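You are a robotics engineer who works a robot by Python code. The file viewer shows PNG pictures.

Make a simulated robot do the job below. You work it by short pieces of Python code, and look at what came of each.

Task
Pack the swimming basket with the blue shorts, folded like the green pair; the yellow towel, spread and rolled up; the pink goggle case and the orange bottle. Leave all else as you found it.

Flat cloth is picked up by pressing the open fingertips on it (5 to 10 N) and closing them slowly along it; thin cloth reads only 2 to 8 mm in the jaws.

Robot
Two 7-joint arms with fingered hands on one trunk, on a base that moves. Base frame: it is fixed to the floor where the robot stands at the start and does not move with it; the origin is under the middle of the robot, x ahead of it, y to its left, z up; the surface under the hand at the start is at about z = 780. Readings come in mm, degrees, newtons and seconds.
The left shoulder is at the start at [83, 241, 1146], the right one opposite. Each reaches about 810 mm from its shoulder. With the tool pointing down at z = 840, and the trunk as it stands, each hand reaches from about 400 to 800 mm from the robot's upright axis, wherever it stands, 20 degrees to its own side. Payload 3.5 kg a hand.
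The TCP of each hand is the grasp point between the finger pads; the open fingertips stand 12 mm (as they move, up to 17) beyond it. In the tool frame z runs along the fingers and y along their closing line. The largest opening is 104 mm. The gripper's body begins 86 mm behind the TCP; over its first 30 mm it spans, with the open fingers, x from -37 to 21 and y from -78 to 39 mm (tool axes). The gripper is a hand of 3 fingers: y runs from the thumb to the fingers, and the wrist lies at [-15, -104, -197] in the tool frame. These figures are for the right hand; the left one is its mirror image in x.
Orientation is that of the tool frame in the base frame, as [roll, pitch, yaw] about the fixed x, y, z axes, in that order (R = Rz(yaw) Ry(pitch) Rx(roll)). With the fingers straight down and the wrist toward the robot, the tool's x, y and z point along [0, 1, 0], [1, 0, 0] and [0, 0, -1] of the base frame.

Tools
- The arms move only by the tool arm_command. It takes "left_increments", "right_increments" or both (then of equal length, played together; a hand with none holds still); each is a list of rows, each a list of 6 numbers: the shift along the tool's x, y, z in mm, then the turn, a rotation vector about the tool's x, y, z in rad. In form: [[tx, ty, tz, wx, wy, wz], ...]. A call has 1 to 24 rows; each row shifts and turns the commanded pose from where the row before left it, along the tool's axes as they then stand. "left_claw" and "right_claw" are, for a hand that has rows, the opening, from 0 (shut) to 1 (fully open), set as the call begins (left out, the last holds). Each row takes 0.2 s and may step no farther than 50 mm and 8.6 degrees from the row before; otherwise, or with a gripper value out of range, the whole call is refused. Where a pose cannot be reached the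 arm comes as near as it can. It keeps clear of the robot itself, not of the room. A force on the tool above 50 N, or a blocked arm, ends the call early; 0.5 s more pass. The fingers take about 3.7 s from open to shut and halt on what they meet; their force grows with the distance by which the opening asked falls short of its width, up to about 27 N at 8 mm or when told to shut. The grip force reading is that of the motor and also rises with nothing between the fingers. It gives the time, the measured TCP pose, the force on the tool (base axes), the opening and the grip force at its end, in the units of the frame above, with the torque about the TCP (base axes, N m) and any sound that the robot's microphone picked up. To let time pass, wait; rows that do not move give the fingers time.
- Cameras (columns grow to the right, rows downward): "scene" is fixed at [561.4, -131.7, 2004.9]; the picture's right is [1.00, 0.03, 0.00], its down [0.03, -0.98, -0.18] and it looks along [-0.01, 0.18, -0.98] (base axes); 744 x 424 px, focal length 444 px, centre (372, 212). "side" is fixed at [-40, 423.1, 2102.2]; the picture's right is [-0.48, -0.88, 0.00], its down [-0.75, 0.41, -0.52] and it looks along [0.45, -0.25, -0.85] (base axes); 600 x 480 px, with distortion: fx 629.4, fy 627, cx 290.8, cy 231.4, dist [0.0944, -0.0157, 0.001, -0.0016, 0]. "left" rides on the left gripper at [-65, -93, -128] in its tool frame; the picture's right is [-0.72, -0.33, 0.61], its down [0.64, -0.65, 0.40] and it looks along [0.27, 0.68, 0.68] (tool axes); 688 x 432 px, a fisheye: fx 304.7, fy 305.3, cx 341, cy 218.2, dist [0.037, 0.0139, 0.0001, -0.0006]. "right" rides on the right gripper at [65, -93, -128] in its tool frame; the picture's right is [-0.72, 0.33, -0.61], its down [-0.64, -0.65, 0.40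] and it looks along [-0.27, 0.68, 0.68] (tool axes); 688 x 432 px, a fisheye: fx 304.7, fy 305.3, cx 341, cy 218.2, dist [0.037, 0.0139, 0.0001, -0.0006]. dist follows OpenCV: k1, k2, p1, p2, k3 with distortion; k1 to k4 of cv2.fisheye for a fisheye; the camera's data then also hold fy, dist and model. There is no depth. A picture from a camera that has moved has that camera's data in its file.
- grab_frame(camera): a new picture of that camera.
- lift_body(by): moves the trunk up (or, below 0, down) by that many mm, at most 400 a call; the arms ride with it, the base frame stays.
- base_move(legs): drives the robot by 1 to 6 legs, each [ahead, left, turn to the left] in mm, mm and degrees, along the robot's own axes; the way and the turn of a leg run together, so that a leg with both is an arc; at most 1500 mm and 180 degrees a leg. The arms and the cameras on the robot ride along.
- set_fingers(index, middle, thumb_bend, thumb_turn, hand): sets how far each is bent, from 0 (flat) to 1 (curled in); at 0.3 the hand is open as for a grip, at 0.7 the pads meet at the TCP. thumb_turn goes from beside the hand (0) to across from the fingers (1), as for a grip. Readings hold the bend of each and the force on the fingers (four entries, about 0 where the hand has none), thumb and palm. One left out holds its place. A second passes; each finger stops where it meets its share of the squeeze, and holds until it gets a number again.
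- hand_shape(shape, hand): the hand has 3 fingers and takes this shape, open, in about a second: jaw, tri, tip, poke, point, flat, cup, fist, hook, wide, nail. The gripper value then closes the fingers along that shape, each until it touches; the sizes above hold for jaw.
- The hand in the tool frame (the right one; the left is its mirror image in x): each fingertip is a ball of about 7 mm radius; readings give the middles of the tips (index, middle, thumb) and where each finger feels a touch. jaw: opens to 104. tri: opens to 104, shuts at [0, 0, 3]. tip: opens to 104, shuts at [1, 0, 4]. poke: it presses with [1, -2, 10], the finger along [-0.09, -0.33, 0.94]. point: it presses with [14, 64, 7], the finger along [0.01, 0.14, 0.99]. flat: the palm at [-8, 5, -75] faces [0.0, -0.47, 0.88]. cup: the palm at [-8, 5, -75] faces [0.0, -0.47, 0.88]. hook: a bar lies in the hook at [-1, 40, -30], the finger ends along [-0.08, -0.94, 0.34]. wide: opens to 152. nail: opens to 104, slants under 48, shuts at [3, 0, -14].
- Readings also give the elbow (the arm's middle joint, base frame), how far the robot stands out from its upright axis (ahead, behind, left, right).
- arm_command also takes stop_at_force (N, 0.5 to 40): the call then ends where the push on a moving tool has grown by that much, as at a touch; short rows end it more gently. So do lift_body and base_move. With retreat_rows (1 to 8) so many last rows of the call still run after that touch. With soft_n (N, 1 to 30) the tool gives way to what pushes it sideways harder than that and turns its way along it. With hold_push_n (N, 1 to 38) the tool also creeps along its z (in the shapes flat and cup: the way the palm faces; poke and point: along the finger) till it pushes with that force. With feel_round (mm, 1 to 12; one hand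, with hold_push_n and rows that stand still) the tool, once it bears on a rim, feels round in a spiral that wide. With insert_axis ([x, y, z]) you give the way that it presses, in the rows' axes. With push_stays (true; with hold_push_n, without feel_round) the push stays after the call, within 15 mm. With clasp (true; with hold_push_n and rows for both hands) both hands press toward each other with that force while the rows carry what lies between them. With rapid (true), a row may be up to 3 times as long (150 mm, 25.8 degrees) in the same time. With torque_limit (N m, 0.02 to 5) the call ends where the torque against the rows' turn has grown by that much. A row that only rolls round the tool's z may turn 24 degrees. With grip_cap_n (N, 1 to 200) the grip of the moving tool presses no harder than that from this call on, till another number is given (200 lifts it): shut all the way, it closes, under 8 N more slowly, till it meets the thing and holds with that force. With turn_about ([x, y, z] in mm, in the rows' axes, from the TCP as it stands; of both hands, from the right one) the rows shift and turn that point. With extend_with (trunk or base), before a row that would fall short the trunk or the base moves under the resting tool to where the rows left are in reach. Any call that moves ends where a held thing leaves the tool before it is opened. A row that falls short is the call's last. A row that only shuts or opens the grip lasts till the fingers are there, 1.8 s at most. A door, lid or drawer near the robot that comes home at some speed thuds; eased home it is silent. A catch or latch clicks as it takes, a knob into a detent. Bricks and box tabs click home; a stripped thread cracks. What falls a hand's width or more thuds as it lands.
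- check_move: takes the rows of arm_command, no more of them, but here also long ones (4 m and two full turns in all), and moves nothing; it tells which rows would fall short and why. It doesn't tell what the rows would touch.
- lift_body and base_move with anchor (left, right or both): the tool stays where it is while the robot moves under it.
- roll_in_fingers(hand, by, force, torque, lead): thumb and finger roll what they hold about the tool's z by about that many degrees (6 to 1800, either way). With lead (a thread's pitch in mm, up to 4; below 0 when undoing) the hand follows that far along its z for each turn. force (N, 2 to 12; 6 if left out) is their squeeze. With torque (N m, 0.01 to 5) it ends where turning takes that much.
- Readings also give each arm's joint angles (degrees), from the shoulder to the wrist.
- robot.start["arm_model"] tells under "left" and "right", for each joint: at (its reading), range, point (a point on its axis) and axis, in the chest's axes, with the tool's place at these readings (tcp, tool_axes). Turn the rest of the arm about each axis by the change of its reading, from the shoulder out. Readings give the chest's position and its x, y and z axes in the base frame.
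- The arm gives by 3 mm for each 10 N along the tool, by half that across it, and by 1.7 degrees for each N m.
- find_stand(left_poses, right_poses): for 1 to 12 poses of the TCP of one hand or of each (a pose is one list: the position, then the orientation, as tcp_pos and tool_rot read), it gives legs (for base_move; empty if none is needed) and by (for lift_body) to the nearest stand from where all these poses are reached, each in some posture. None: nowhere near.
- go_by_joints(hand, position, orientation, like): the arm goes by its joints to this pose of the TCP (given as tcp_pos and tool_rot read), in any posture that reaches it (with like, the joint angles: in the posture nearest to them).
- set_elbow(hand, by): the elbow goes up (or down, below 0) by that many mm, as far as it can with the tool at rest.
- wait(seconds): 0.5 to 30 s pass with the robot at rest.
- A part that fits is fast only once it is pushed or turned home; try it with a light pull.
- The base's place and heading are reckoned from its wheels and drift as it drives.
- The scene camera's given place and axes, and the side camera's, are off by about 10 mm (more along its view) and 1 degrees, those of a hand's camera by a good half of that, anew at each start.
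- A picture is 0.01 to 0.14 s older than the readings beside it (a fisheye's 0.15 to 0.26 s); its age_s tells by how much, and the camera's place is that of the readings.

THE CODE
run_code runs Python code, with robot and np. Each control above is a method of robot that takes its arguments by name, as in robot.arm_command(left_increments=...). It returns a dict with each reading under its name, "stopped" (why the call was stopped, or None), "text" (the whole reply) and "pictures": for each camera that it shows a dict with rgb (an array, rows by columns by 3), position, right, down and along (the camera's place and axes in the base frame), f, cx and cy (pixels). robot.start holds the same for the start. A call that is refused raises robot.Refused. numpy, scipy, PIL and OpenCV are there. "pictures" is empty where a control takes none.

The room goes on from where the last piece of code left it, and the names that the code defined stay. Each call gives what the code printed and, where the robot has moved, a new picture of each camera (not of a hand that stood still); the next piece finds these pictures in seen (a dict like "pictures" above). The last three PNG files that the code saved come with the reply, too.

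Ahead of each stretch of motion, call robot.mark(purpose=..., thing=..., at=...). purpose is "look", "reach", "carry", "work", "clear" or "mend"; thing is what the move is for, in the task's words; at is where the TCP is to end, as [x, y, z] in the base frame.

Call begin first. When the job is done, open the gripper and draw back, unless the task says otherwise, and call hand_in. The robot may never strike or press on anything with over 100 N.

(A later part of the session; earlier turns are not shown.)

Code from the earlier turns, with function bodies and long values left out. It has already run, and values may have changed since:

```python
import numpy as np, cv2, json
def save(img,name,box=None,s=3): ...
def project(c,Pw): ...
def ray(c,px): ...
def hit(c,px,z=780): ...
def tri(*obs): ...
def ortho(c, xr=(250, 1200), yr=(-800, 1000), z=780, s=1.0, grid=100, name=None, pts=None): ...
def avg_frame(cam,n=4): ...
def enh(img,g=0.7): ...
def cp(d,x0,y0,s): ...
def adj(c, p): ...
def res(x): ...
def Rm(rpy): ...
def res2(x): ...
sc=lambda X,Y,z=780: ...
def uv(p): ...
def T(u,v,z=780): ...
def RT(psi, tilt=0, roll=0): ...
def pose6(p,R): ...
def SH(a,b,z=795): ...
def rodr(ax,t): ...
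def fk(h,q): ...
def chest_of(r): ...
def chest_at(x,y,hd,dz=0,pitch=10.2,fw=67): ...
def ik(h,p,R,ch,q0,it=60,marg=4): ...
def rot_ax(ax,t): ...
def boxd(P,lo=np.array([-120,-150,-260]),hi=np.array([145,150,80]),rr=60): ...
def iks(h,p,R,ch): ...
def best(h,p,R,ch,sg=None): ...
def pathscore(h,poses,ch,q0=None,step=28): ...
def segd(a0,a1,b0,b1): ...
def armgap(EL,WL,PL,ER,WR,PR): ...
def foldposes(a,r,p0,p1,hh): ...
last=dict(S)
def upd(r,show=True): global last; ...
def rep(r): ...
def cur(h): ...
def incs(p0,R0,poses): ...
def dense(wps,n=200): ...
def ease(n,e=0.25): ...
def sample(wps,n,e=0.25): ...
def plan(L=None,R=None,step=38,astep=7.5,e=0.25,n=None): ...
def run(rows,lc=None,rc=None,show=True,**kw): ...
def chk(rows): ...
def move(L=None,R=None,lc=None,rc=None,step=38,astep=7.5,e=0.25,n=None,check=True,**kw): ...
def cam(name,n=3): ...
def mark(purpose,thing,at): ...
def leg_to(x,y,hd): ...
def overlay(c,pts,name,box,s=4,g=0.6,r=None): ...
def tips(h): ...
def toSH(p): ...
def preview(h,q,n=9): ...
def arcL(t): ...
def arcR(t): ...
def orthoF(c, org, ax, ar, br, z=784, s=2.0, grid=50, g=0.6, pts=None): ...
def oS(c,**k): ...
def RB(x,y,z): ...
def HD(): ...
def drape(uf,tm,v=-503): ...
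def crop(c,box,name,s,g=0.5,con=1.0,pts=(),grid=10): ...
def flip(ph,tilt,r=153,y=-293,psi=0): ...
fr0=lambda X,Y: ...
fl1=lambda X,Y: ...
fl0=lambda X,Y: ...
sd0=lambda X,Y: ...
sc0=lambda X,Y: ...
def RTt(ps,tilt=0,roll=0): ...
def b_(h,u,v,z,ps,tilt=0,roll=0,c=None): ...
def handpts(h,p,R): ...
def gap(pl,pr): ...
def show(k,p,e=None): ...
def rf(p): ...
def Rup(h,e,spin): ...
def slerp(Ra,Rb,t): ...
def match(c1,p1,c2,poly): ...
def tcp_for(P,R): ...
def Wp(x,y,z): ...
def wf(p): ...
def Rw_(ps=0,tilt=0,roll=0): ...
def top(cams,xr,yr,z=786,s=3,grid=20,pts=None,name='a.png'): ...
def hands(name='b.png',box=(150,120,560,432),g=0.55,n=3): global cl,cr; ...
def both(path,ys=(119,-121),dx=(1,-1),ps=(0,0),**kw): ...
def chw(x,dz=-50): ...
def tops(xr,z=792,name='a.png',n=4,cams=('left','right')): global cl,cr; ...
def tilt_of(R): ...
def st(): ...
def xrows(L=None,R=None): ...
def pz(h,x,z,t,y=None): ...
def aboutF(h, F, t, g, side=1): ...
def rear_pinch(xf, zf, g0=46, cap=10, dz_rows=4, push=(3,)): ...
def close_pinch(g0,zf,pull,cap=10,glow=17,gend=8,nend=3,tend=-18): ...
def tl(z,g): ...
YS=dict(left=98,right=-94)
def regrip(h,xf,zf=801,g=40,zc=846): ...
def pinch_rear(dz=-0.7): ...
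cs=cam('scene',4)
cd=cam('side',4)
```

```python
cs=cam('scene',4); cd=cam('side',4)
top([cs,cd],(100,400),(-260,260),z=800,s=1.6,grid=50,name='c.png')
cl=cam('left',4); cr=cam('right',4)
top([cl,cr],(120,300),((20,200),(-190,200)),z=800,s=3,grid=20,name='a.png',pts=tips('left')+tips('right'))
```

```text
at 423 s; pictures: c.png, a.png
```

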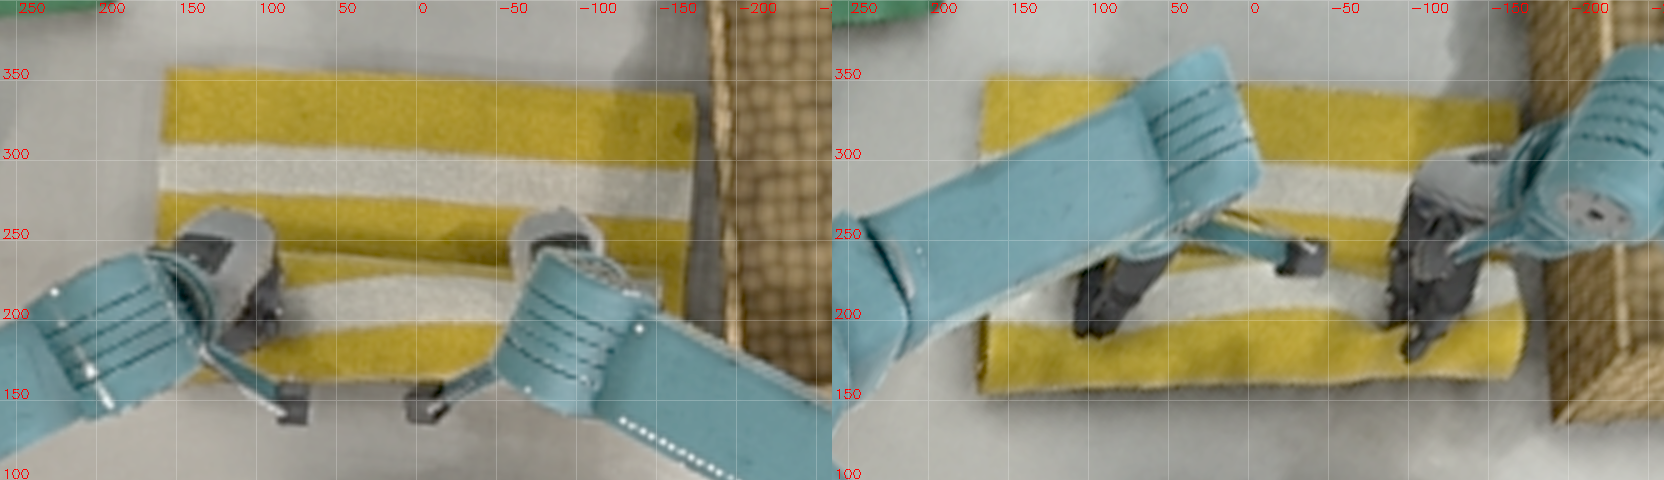

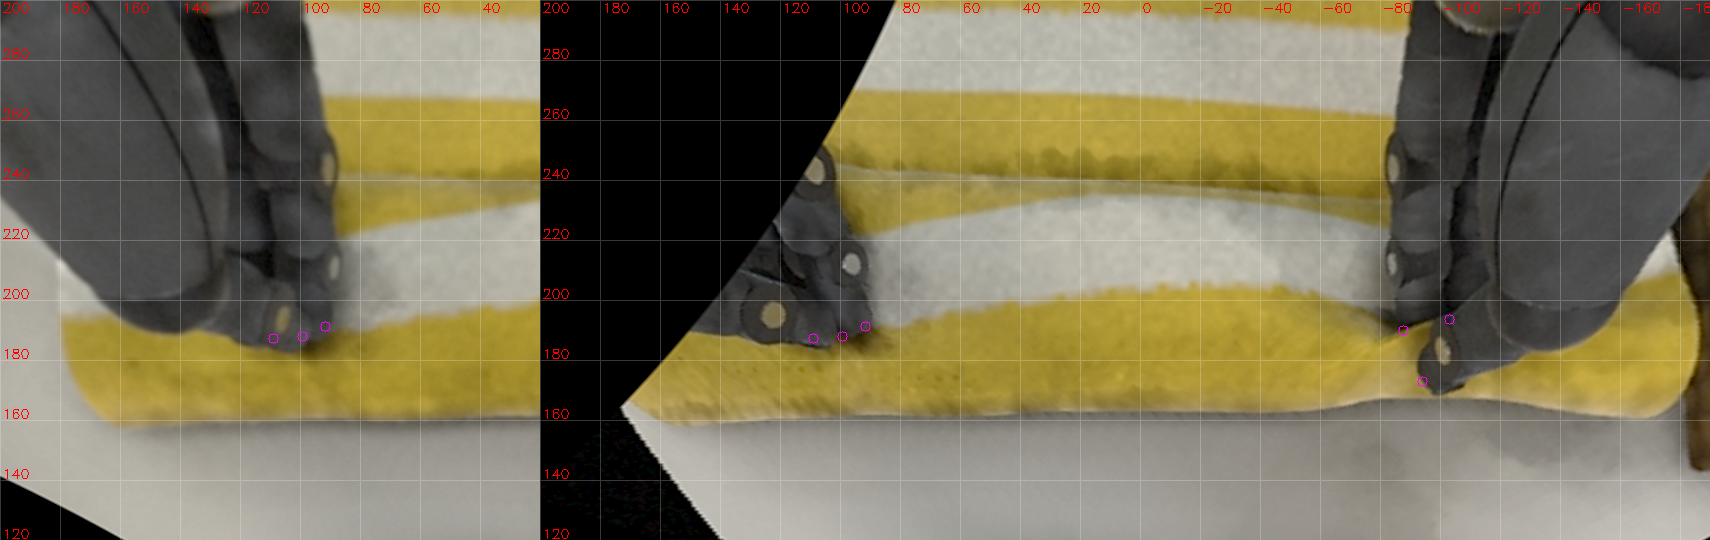

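```python
h='left'; g=46; xf,zf=199,805.5
p=wf(cur(h)[0]); t0=tilt_of(cur(h)[1])
mark('mend','yellow towel',aboutF(h,(xf,zf),tl(zf,g),g)[0])
rows=xrows(L=[pz(h,p[0]-0.5*i,p[2]+3*i,t0+3*i) for i in range(1,7)])
r=run(rows,lc=g/104,show=False); print(last['left_opening'])
W=[aboutF(h,(xf+1,833),7,g),aboutF(h,(xf,zf),tl(zf,g),g)]
r=move(L=W,n=8,show=False); print(r['stopped']); st()
hands('b.png')
```

```text
46.2
every row is in reach
None
left tcp [168.8  97.3 803. ] tilt 14.8 open 46.2 grip 0.0 F [-0.8, 0.0, 3.3] ff [0.1, 0.0, 0.0, 0.0, 0.1, 0.1] | idx [199.1  87.5 807.2] mid [200.7 103.9 806.7] th [139.8 102.3 792.3] | elbow [ 509.  328. 1042.]
right tcp [187.9 -94.4 816.2] tilt -20.5 open 0.2 grip 26.9 F [1.0, 0.2, 2.2] ff [0.0, 0.0, 0.0, 0.0, 0.0, 0.0] | idx [190.7 -87.7 812.8] mid [ 191.8 -102.9  811.5] th [172.1 -94.2 817.7] | elbow [ 469. -413. 1073.]
at 427 s; pictures: scene, right, left, side, b.png
```

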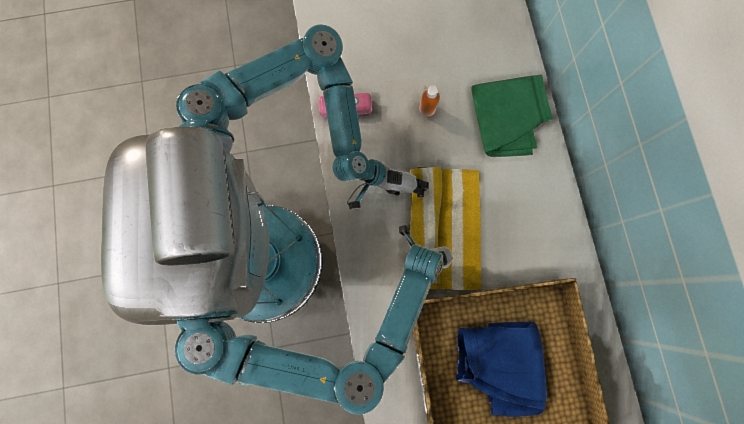

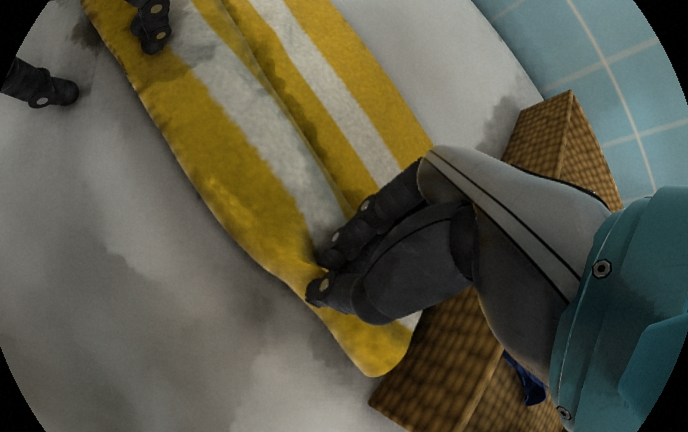

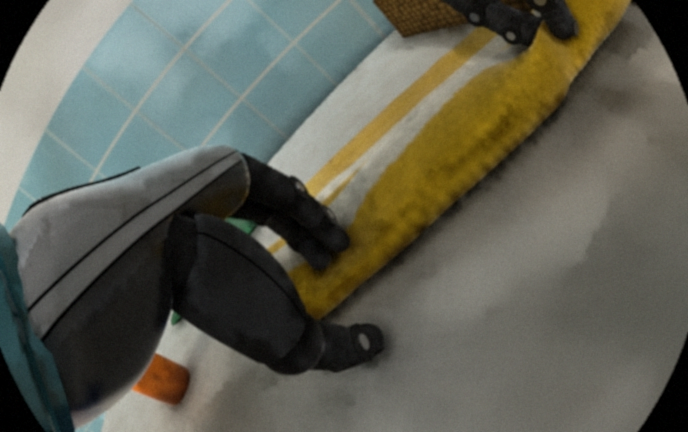

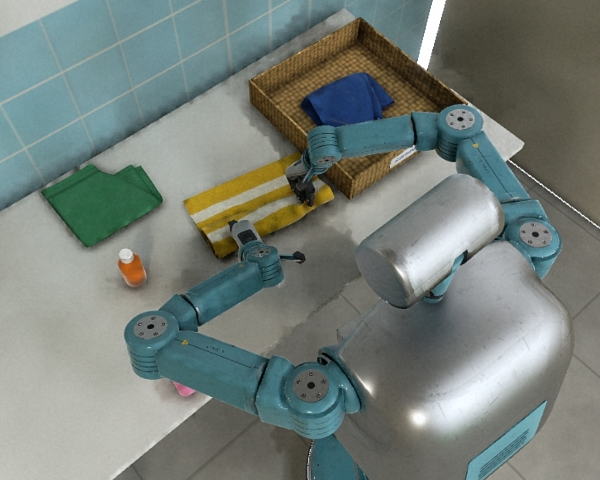

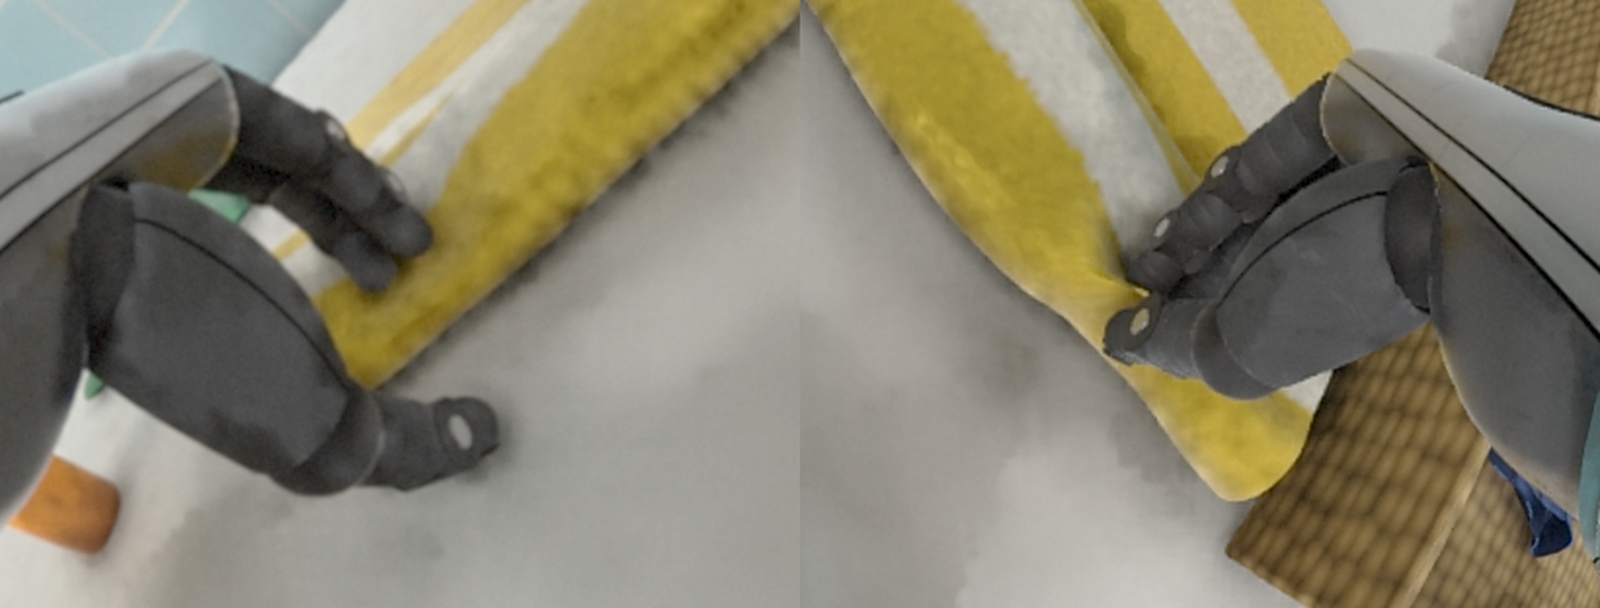

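```python
cs=cam('scene',4); cd=cam('side',4)
top([cs,cd],(100,400),(-260,260),z=800,s=1.6,grid=50,name='c.png')
cl=cam('left',4); cr=cam('right',4)
top([cl,cr],(120,300),((20,200),(-190,200)),z=797,s=3,grid=20,name='a.png',pts=tips('left')+tips('right'))
```

```text
at 427 s; pictures: c.png, a.png
```

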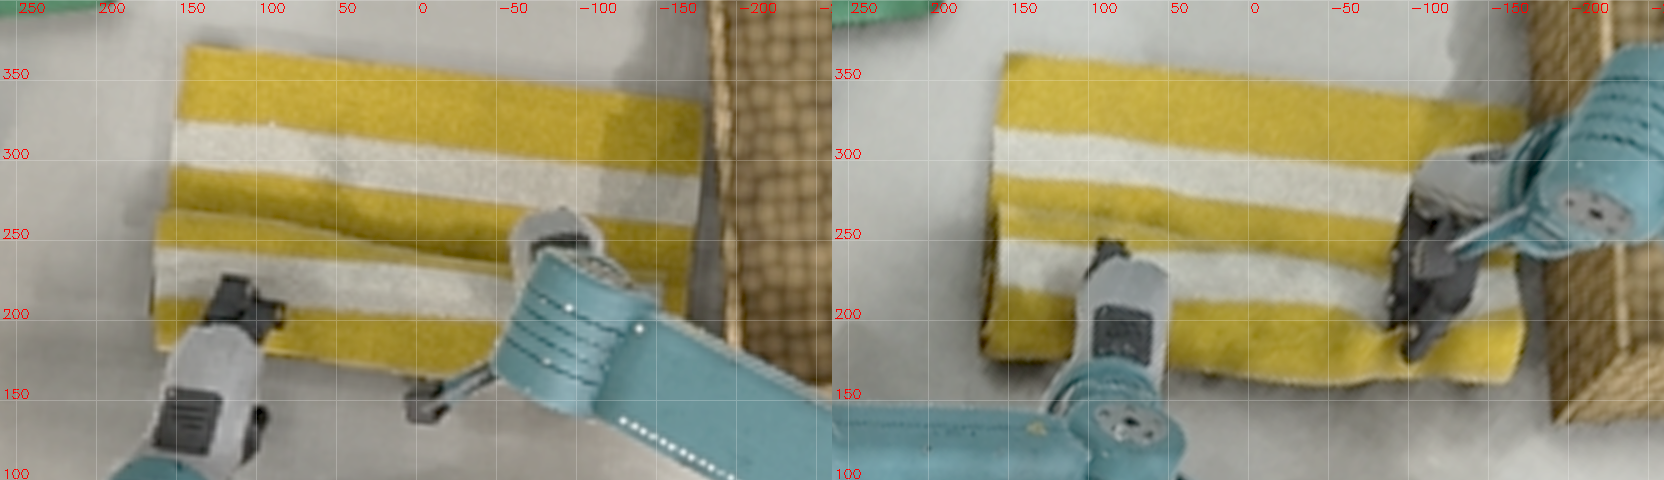

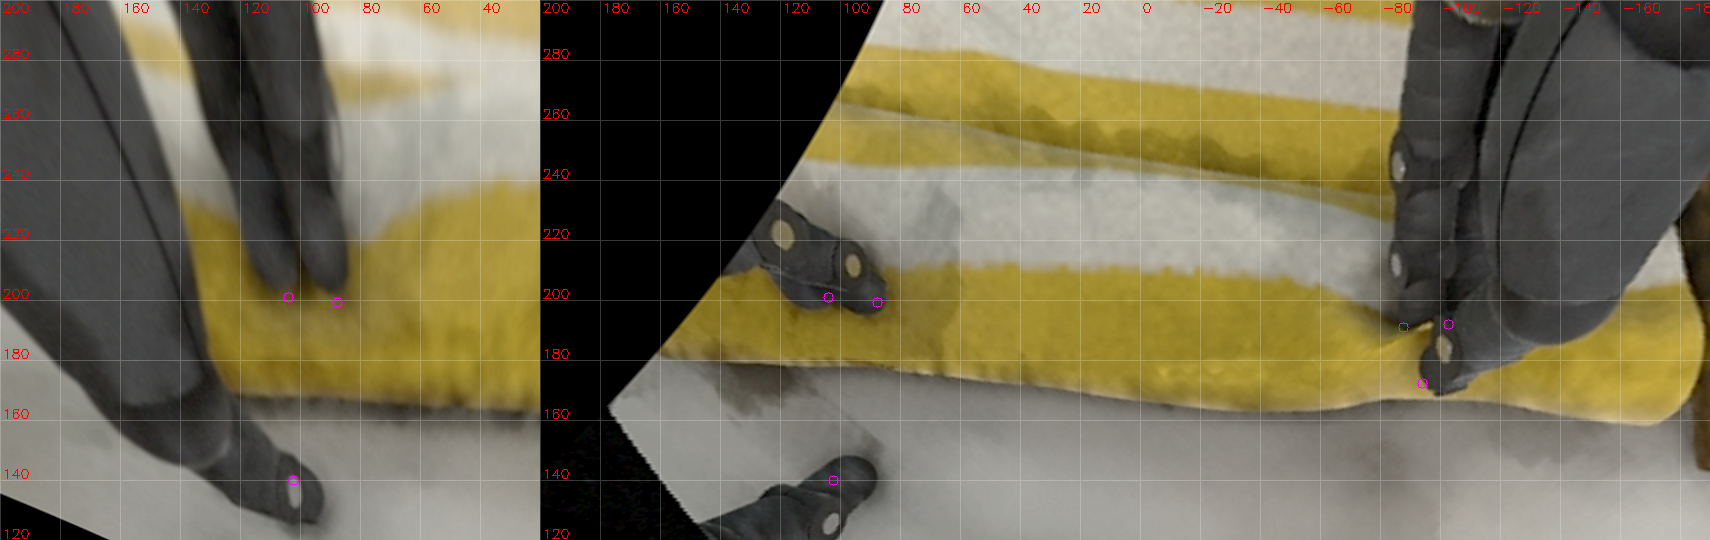

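```python
h='left'; g=46; xf,zf=215,805
t0=tl(zf,g)
mark('mend','yellow towel',aboutF(h,(xf,zf),t0,g)[0])
W=[aboutF(h,(200,822),t0,g),aboutF(h,(207,827),t0,g),aboutF(h,(215,822),t0,g),aboutF(h,(xf,zf),t0,g)]
r=move(L=W,n=8,show=False); print(r['stopped']); st()
cl=cam('left',4); cr=cam('right',4)
top([cl,cr],(120,300),((20,200),(-190,200)),z=797,s=3,grid=20,name='a.png',pts=tips('left')+tips('right'))
```

```text
every row is in reach
None
left tcp [185.2  98.3 802.7] tilt 14.5 open 45.9 grip 0.1 F [-2.2, 0.1, 5.0] ff [0.0, 0.1, 0.0, 0.0, 0.0, 0.0] | idx [213.6  88.5 806. ] mid [217.  105.1 806.3] th [156.1 103.2 792.2] | elbow [ 511.  324. 1040.]
right tcp [187.9 -94.4 816.6] tilt -20.5 open 0.0 grip 26.9 F [1.1, 0.4, 2.2] ff [0.0, 0.0, 0.0, 0.0, 0.0, 0.0] | idx [190.7 -87.7 813.2] mid [ 191.8 -102.9  811.9] th [172.1 -94.2 818.1] | elbow [ 469. -414. 1074.]
at 429 s; pictures: scene, left, side, a.png
```

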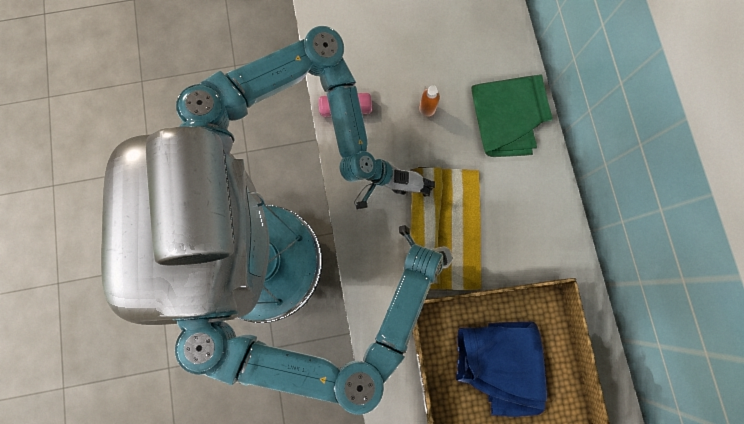

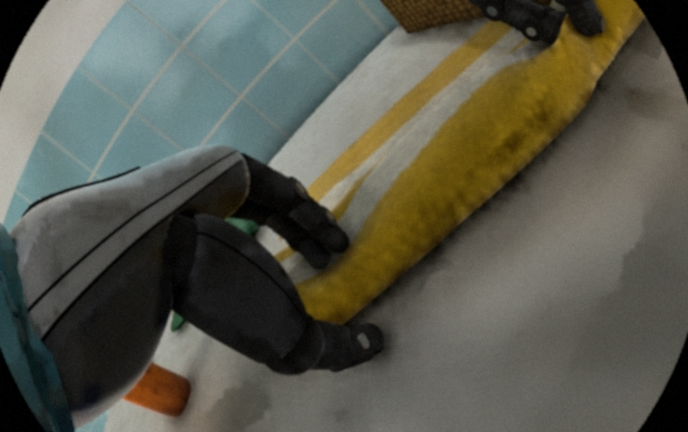

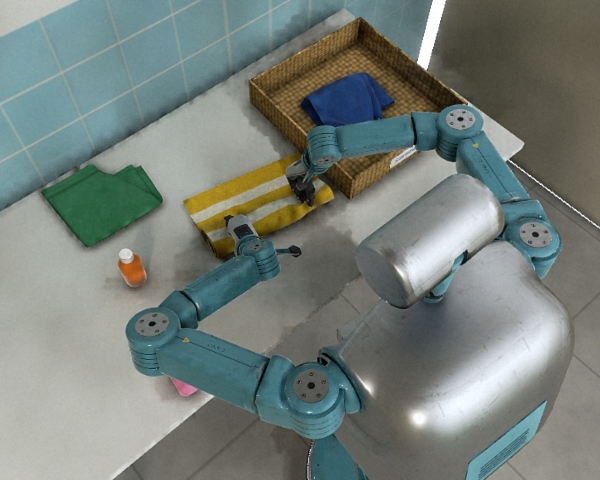

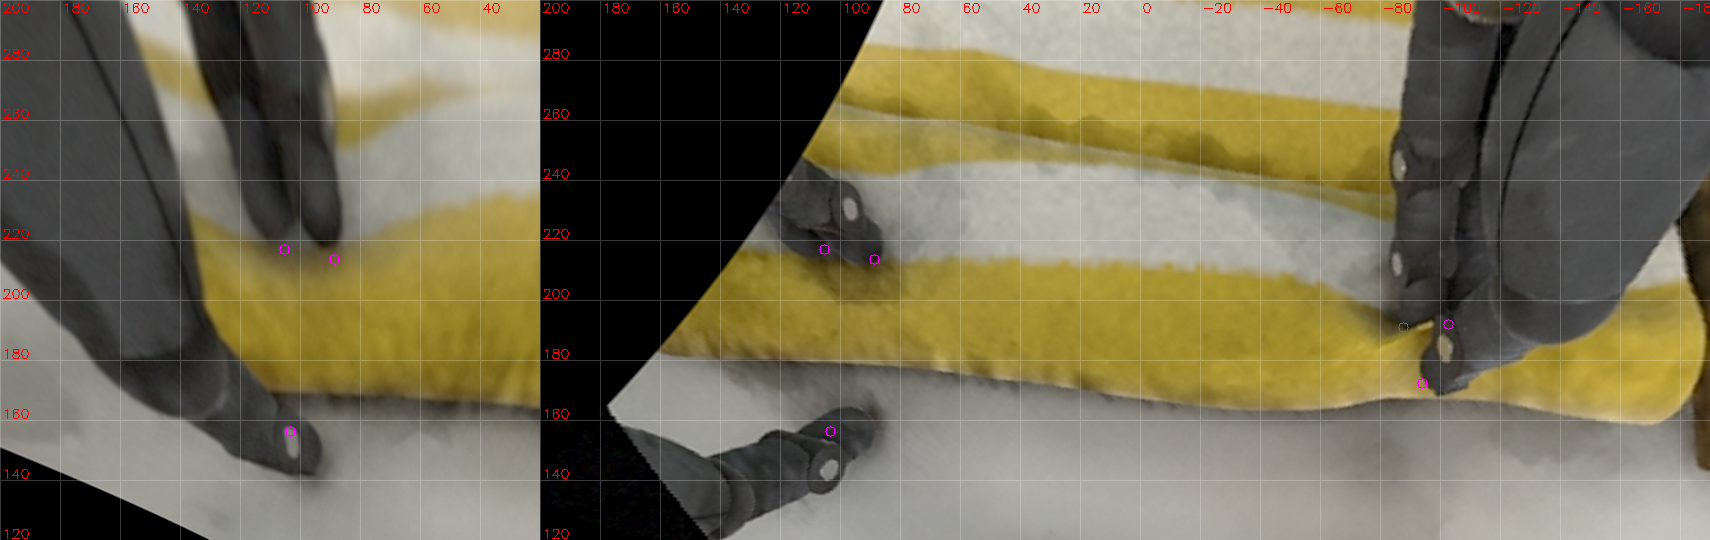

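```python
def pinch1(hs,dz=-0.7,n0=5,tend=-14,gend=8):
    W={}
    for h in hs:
        F=wf((tips(h)[0]+tips(h)[1])/2)[[0,2]]
        g=last[h+'_opening']; zf=F[1]+dz; seq=[]
        for i in range(n0): g-=5.6; seq.append((g,min(tl(zf,g),tilt_of(cur(h)[1])+3*(i+1)),0))
        t=seq[-1][1]
        for i in range(8):
            g=max(g-5.6,gend); t=max(t-(4 if i==0 else 7.5),tend); seq.append((g,t,0.2*i))
        W[h]=[aboutF(h,(F[0],zf+d),t,g) for g,t,d in seq]
    rows=xrows(W.get('left'),W.get('right'))
    mark('work','yellow towel',W[hs[0]][-1][0])
    if chk(rows): r=run(rows,0 if 'left' in hs else None,0 if 'right' in hs else None,show=False); print(r['stopped'])
    st()
    for h in YS:
        t=tips(h); print(h,np.linalg.norm((t[0]+t[1])/2-t[2]))
pinch1(['left'])
hands('b.png')
```

```text
every row is in reach
None
left tcp [205.2  97.1 812. ] tilt -14.3 open 1.9 grip 26.9 F [0.1, -2.2, 2.7] ff [0.1, 0.0, 0.0, 0.0, 0.0, 0.0] | idx [206.9  89.7 808.6] mid [210.6 107.4 808.2] th [192.9  97.1 812.9] | elbow [ 534.  274. 1082.]
right tcp [187.8 -93.8 816.6] tilt -20.5 open 0.0 grip 27.0 F [0.8, 2.4, 2.0] ff [0.0, 0.0, 0.0, 0.1, 0.1, 0.0] | idx [190.7 -87.1 813.2] mid [ 192.1 -104.8  812. ] th [172.  -94.4 818.2] | elbow [ 468. -413. 1074.]
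left 16.566457074462317
right 20.198391025029633
at 432 s; pictures: scene, left, side, b.png
```

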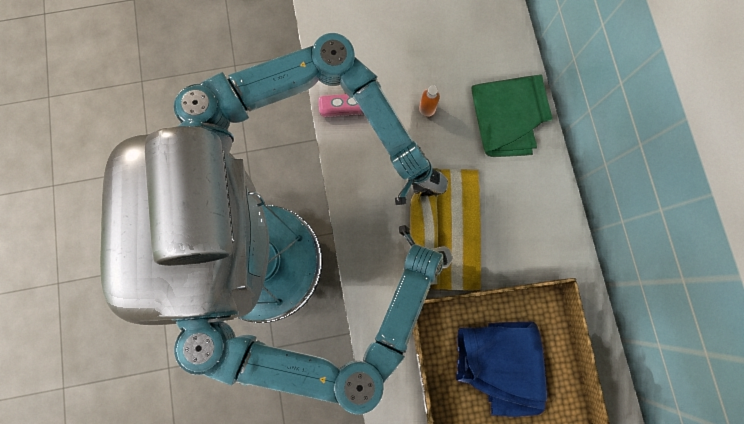

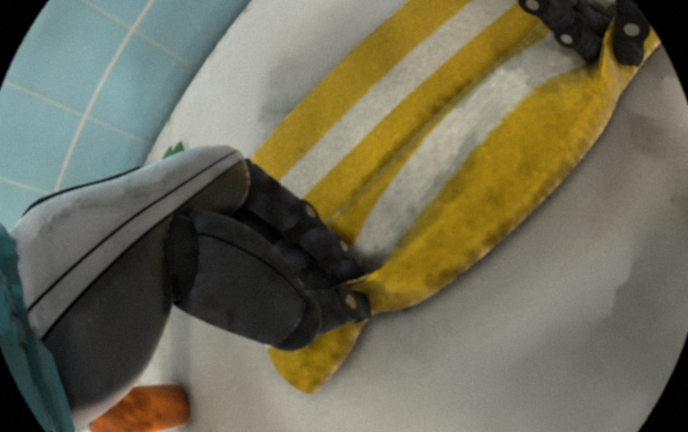

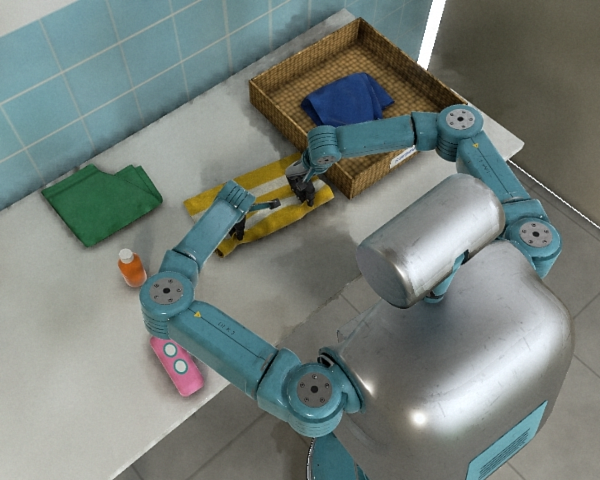

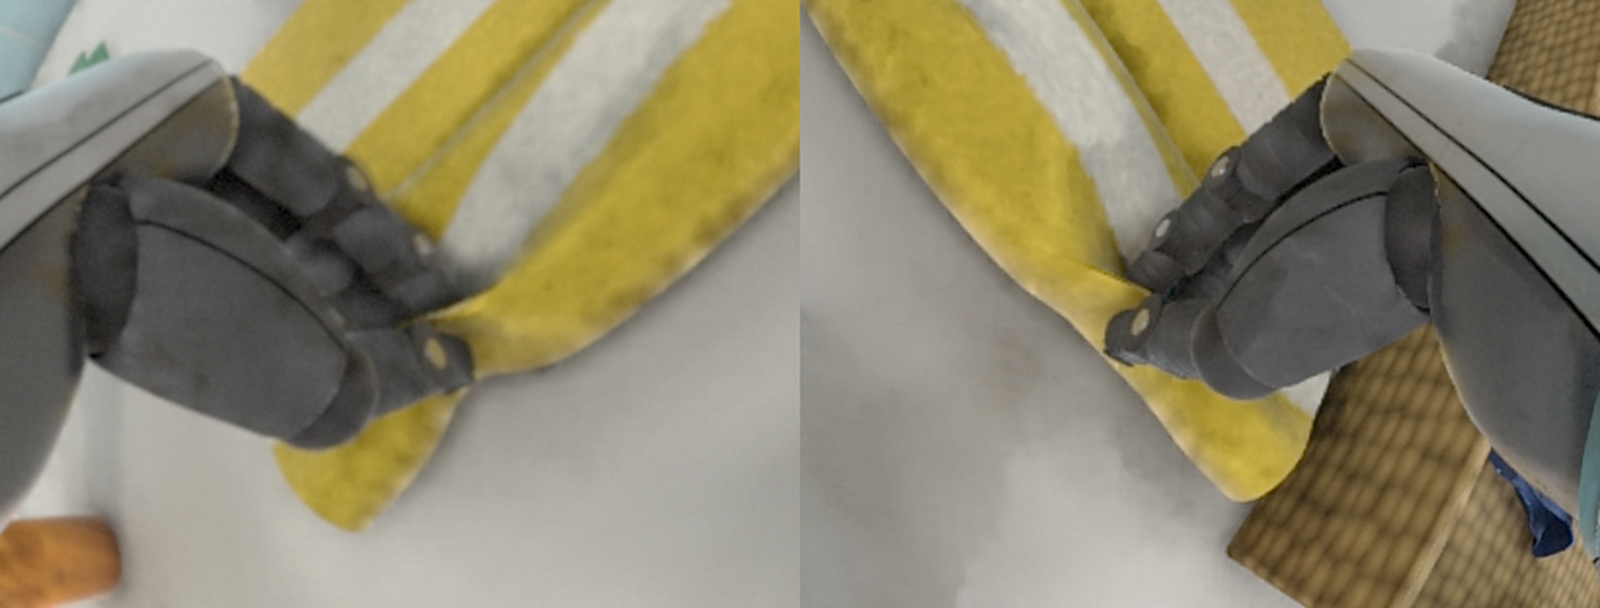

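```python
sl=[(165,816,-22),(143,822,-30),(144,833,-41),(166,839,-47),(194,834,-47)]
sr=[(160,819,-24),(143,824,-30),(144,833,-41),(166,838,-47),(194,833,-47)]
mark('work','yellow towel',pz('left',*sl[-1])[0])
r=move([pz('left',*s,96.5) for s in sl],[pz('right',*s,-93) for s in sr],n=18,show=False); print(r['stopped']); st()
hands('b.png')
cs=cam('scene',4); cd=cam('side',4)
top([cs,cd],(60,420),(-260,260),z=800,s=1.6,grid=50,name='c.png')
```

```text
every row is in reach
None
left tcp [193.6  97.4 832.6] tilt -47.0 open 0.0 grip 26.8 F [1.1, -2.0, 0.3] ff [0.0, 0.0, 0.0, 0.0, 0.1, 0.0] | idx [191.2  92.4 829. ] mid [193.3 110.6 829.7] th [181.5  98.  840. ] | elbow [ 542.  157. 1073.]
right tcp [193.9 -93.5 832.1] tilt -46.9 open 0.0 grip 26.8 F [0.8, 1.5, -0.2] ff [0.0, 0.1, 0.0, 0.1, 0.1, 0.0] | idx [193.2 -87.  826.6] mid [ 194.  -103.1  826.9] th [181.7 -91.8 839.2] | elbow [ 497. -302. 1068.]
at 437 s; pictures: scene, right, left, side, b.png, c.png
```

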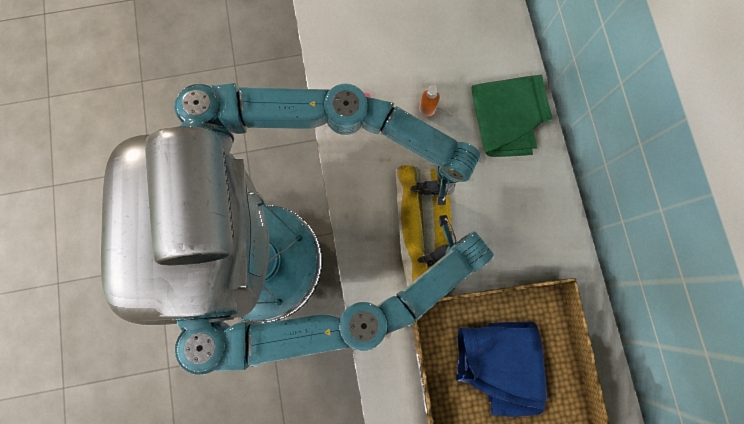

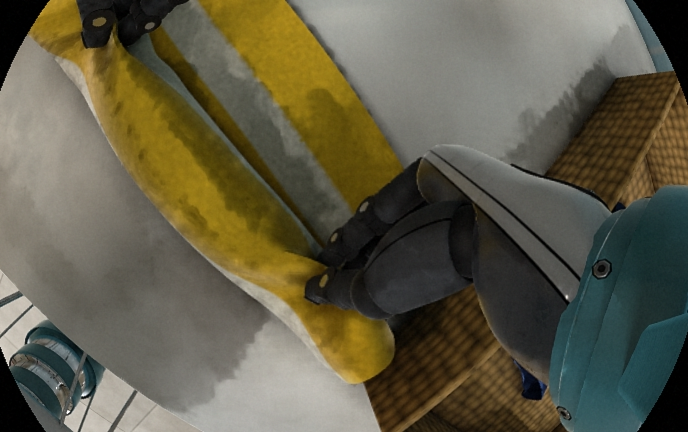

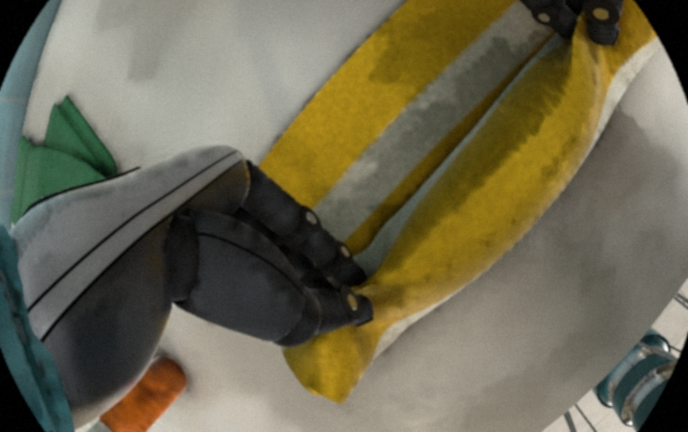

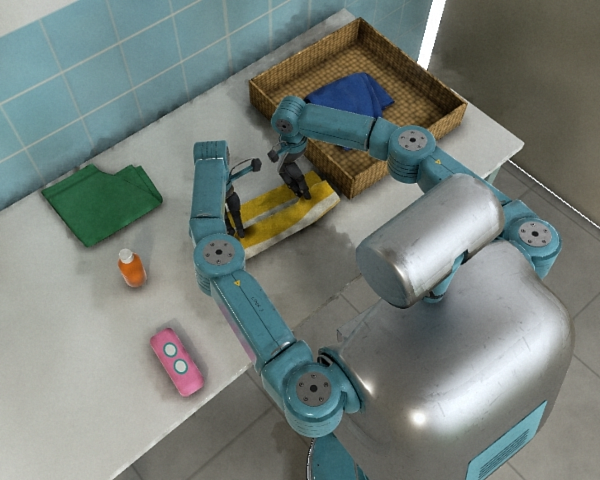

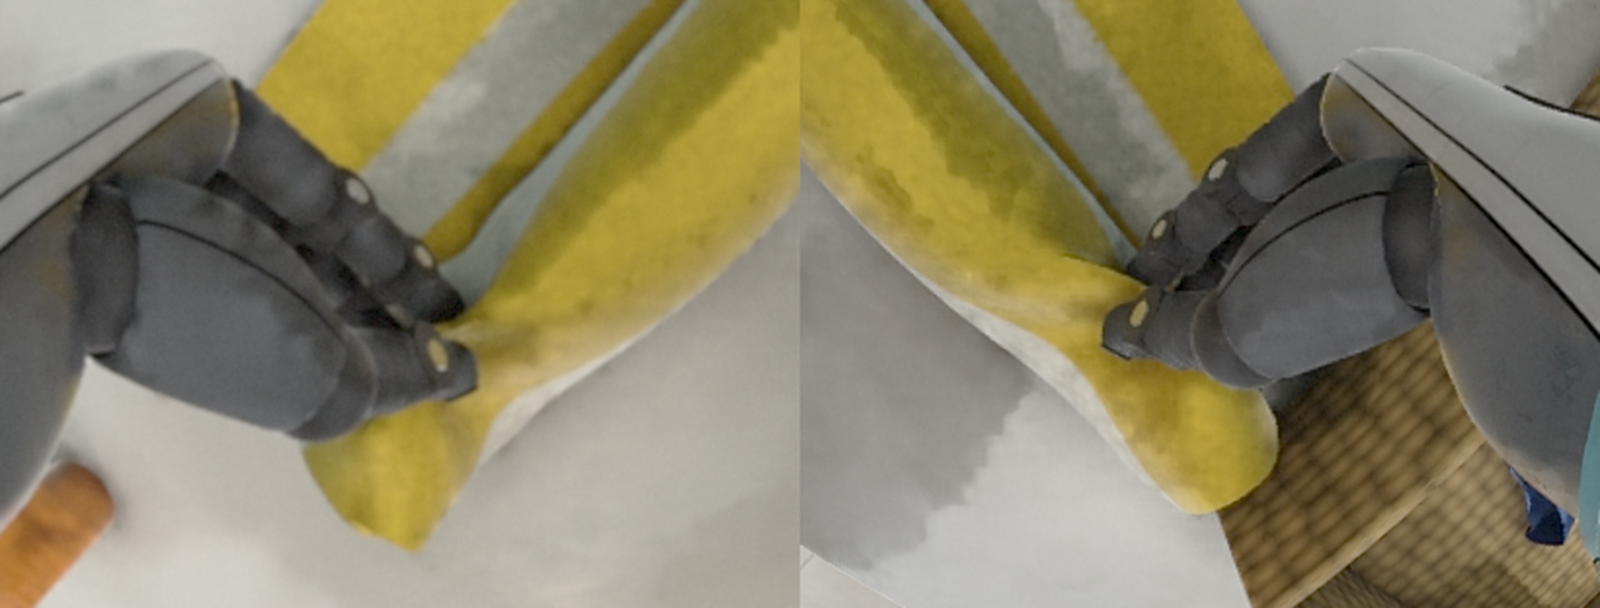

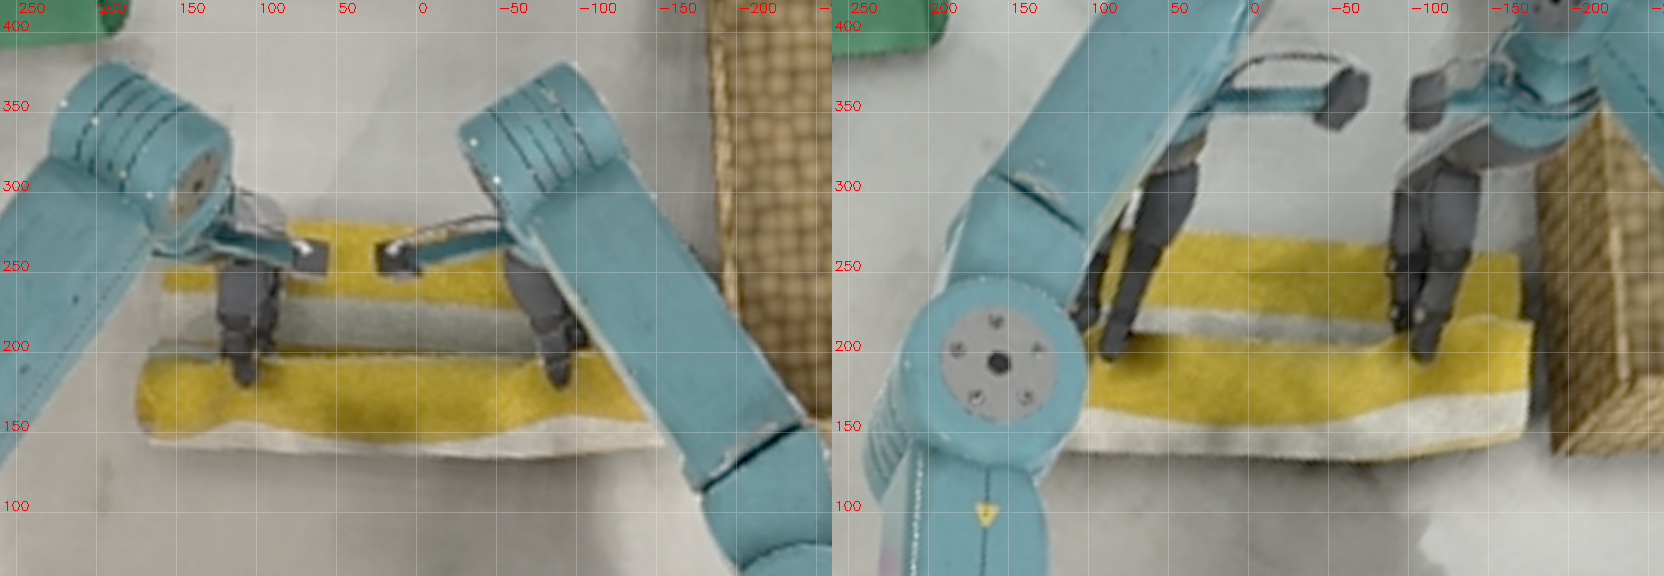

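```python
sl=[(220,828,-40),(240,816,-33)]; sr=[(215,827,-43),(232,816,-37)]
mark('work','yellow towel',pz('left',*sl[-1])[0])
r=move([pz('left',*s,97) for s in sl],[pz('right',*s,-93) for s in sr],n=8,show=False)
if r:
    print(r['stopped']); st()
    hands('b.png')
    cs=cam('scene',4); cd=cam('side',4)
    top([cs,cd],(60,420),(-260,260),z=800,s=1.6,grid=50,name='c.png')
    top([cl,cr],(120,300),((-20,200),(-200,20)),z=800,s=3.5,grid=20,name='a.png',pts=tips('left')+tips('right'))
```

```text
every row is in reach
None
left tcp [239.9  96.6 816.6] tilt -33.1 open 0.0 grip 27.0 F [-0.7, -1.3, 0.3] ff [0.0, 0.0, 0.0, 0.0, 0.0, 0.0] | idx [238.4  91.5 812.7] mid [240.4 109.6 813.3] th [227.2  97.4 819.6] | elbow [ 543.  172. 1075.]
right tcp [232.  -92.9 816.1] tilt -37.1 open 0.0 grip 27.0 F [0.4, 0.4, 0.0] ff [0.0, 0.1, 0.0, 0.0, 0.1, 0.0] | idx [232.2 -86.3 810.7] mid [ 233.1 -102.3  810.8] th [218.8 -91.4 821.1] | elbow [ 496. -302. 1065.]
at 439 s; pictures: scene, right, left, side, b.png, c.png, a.png
```

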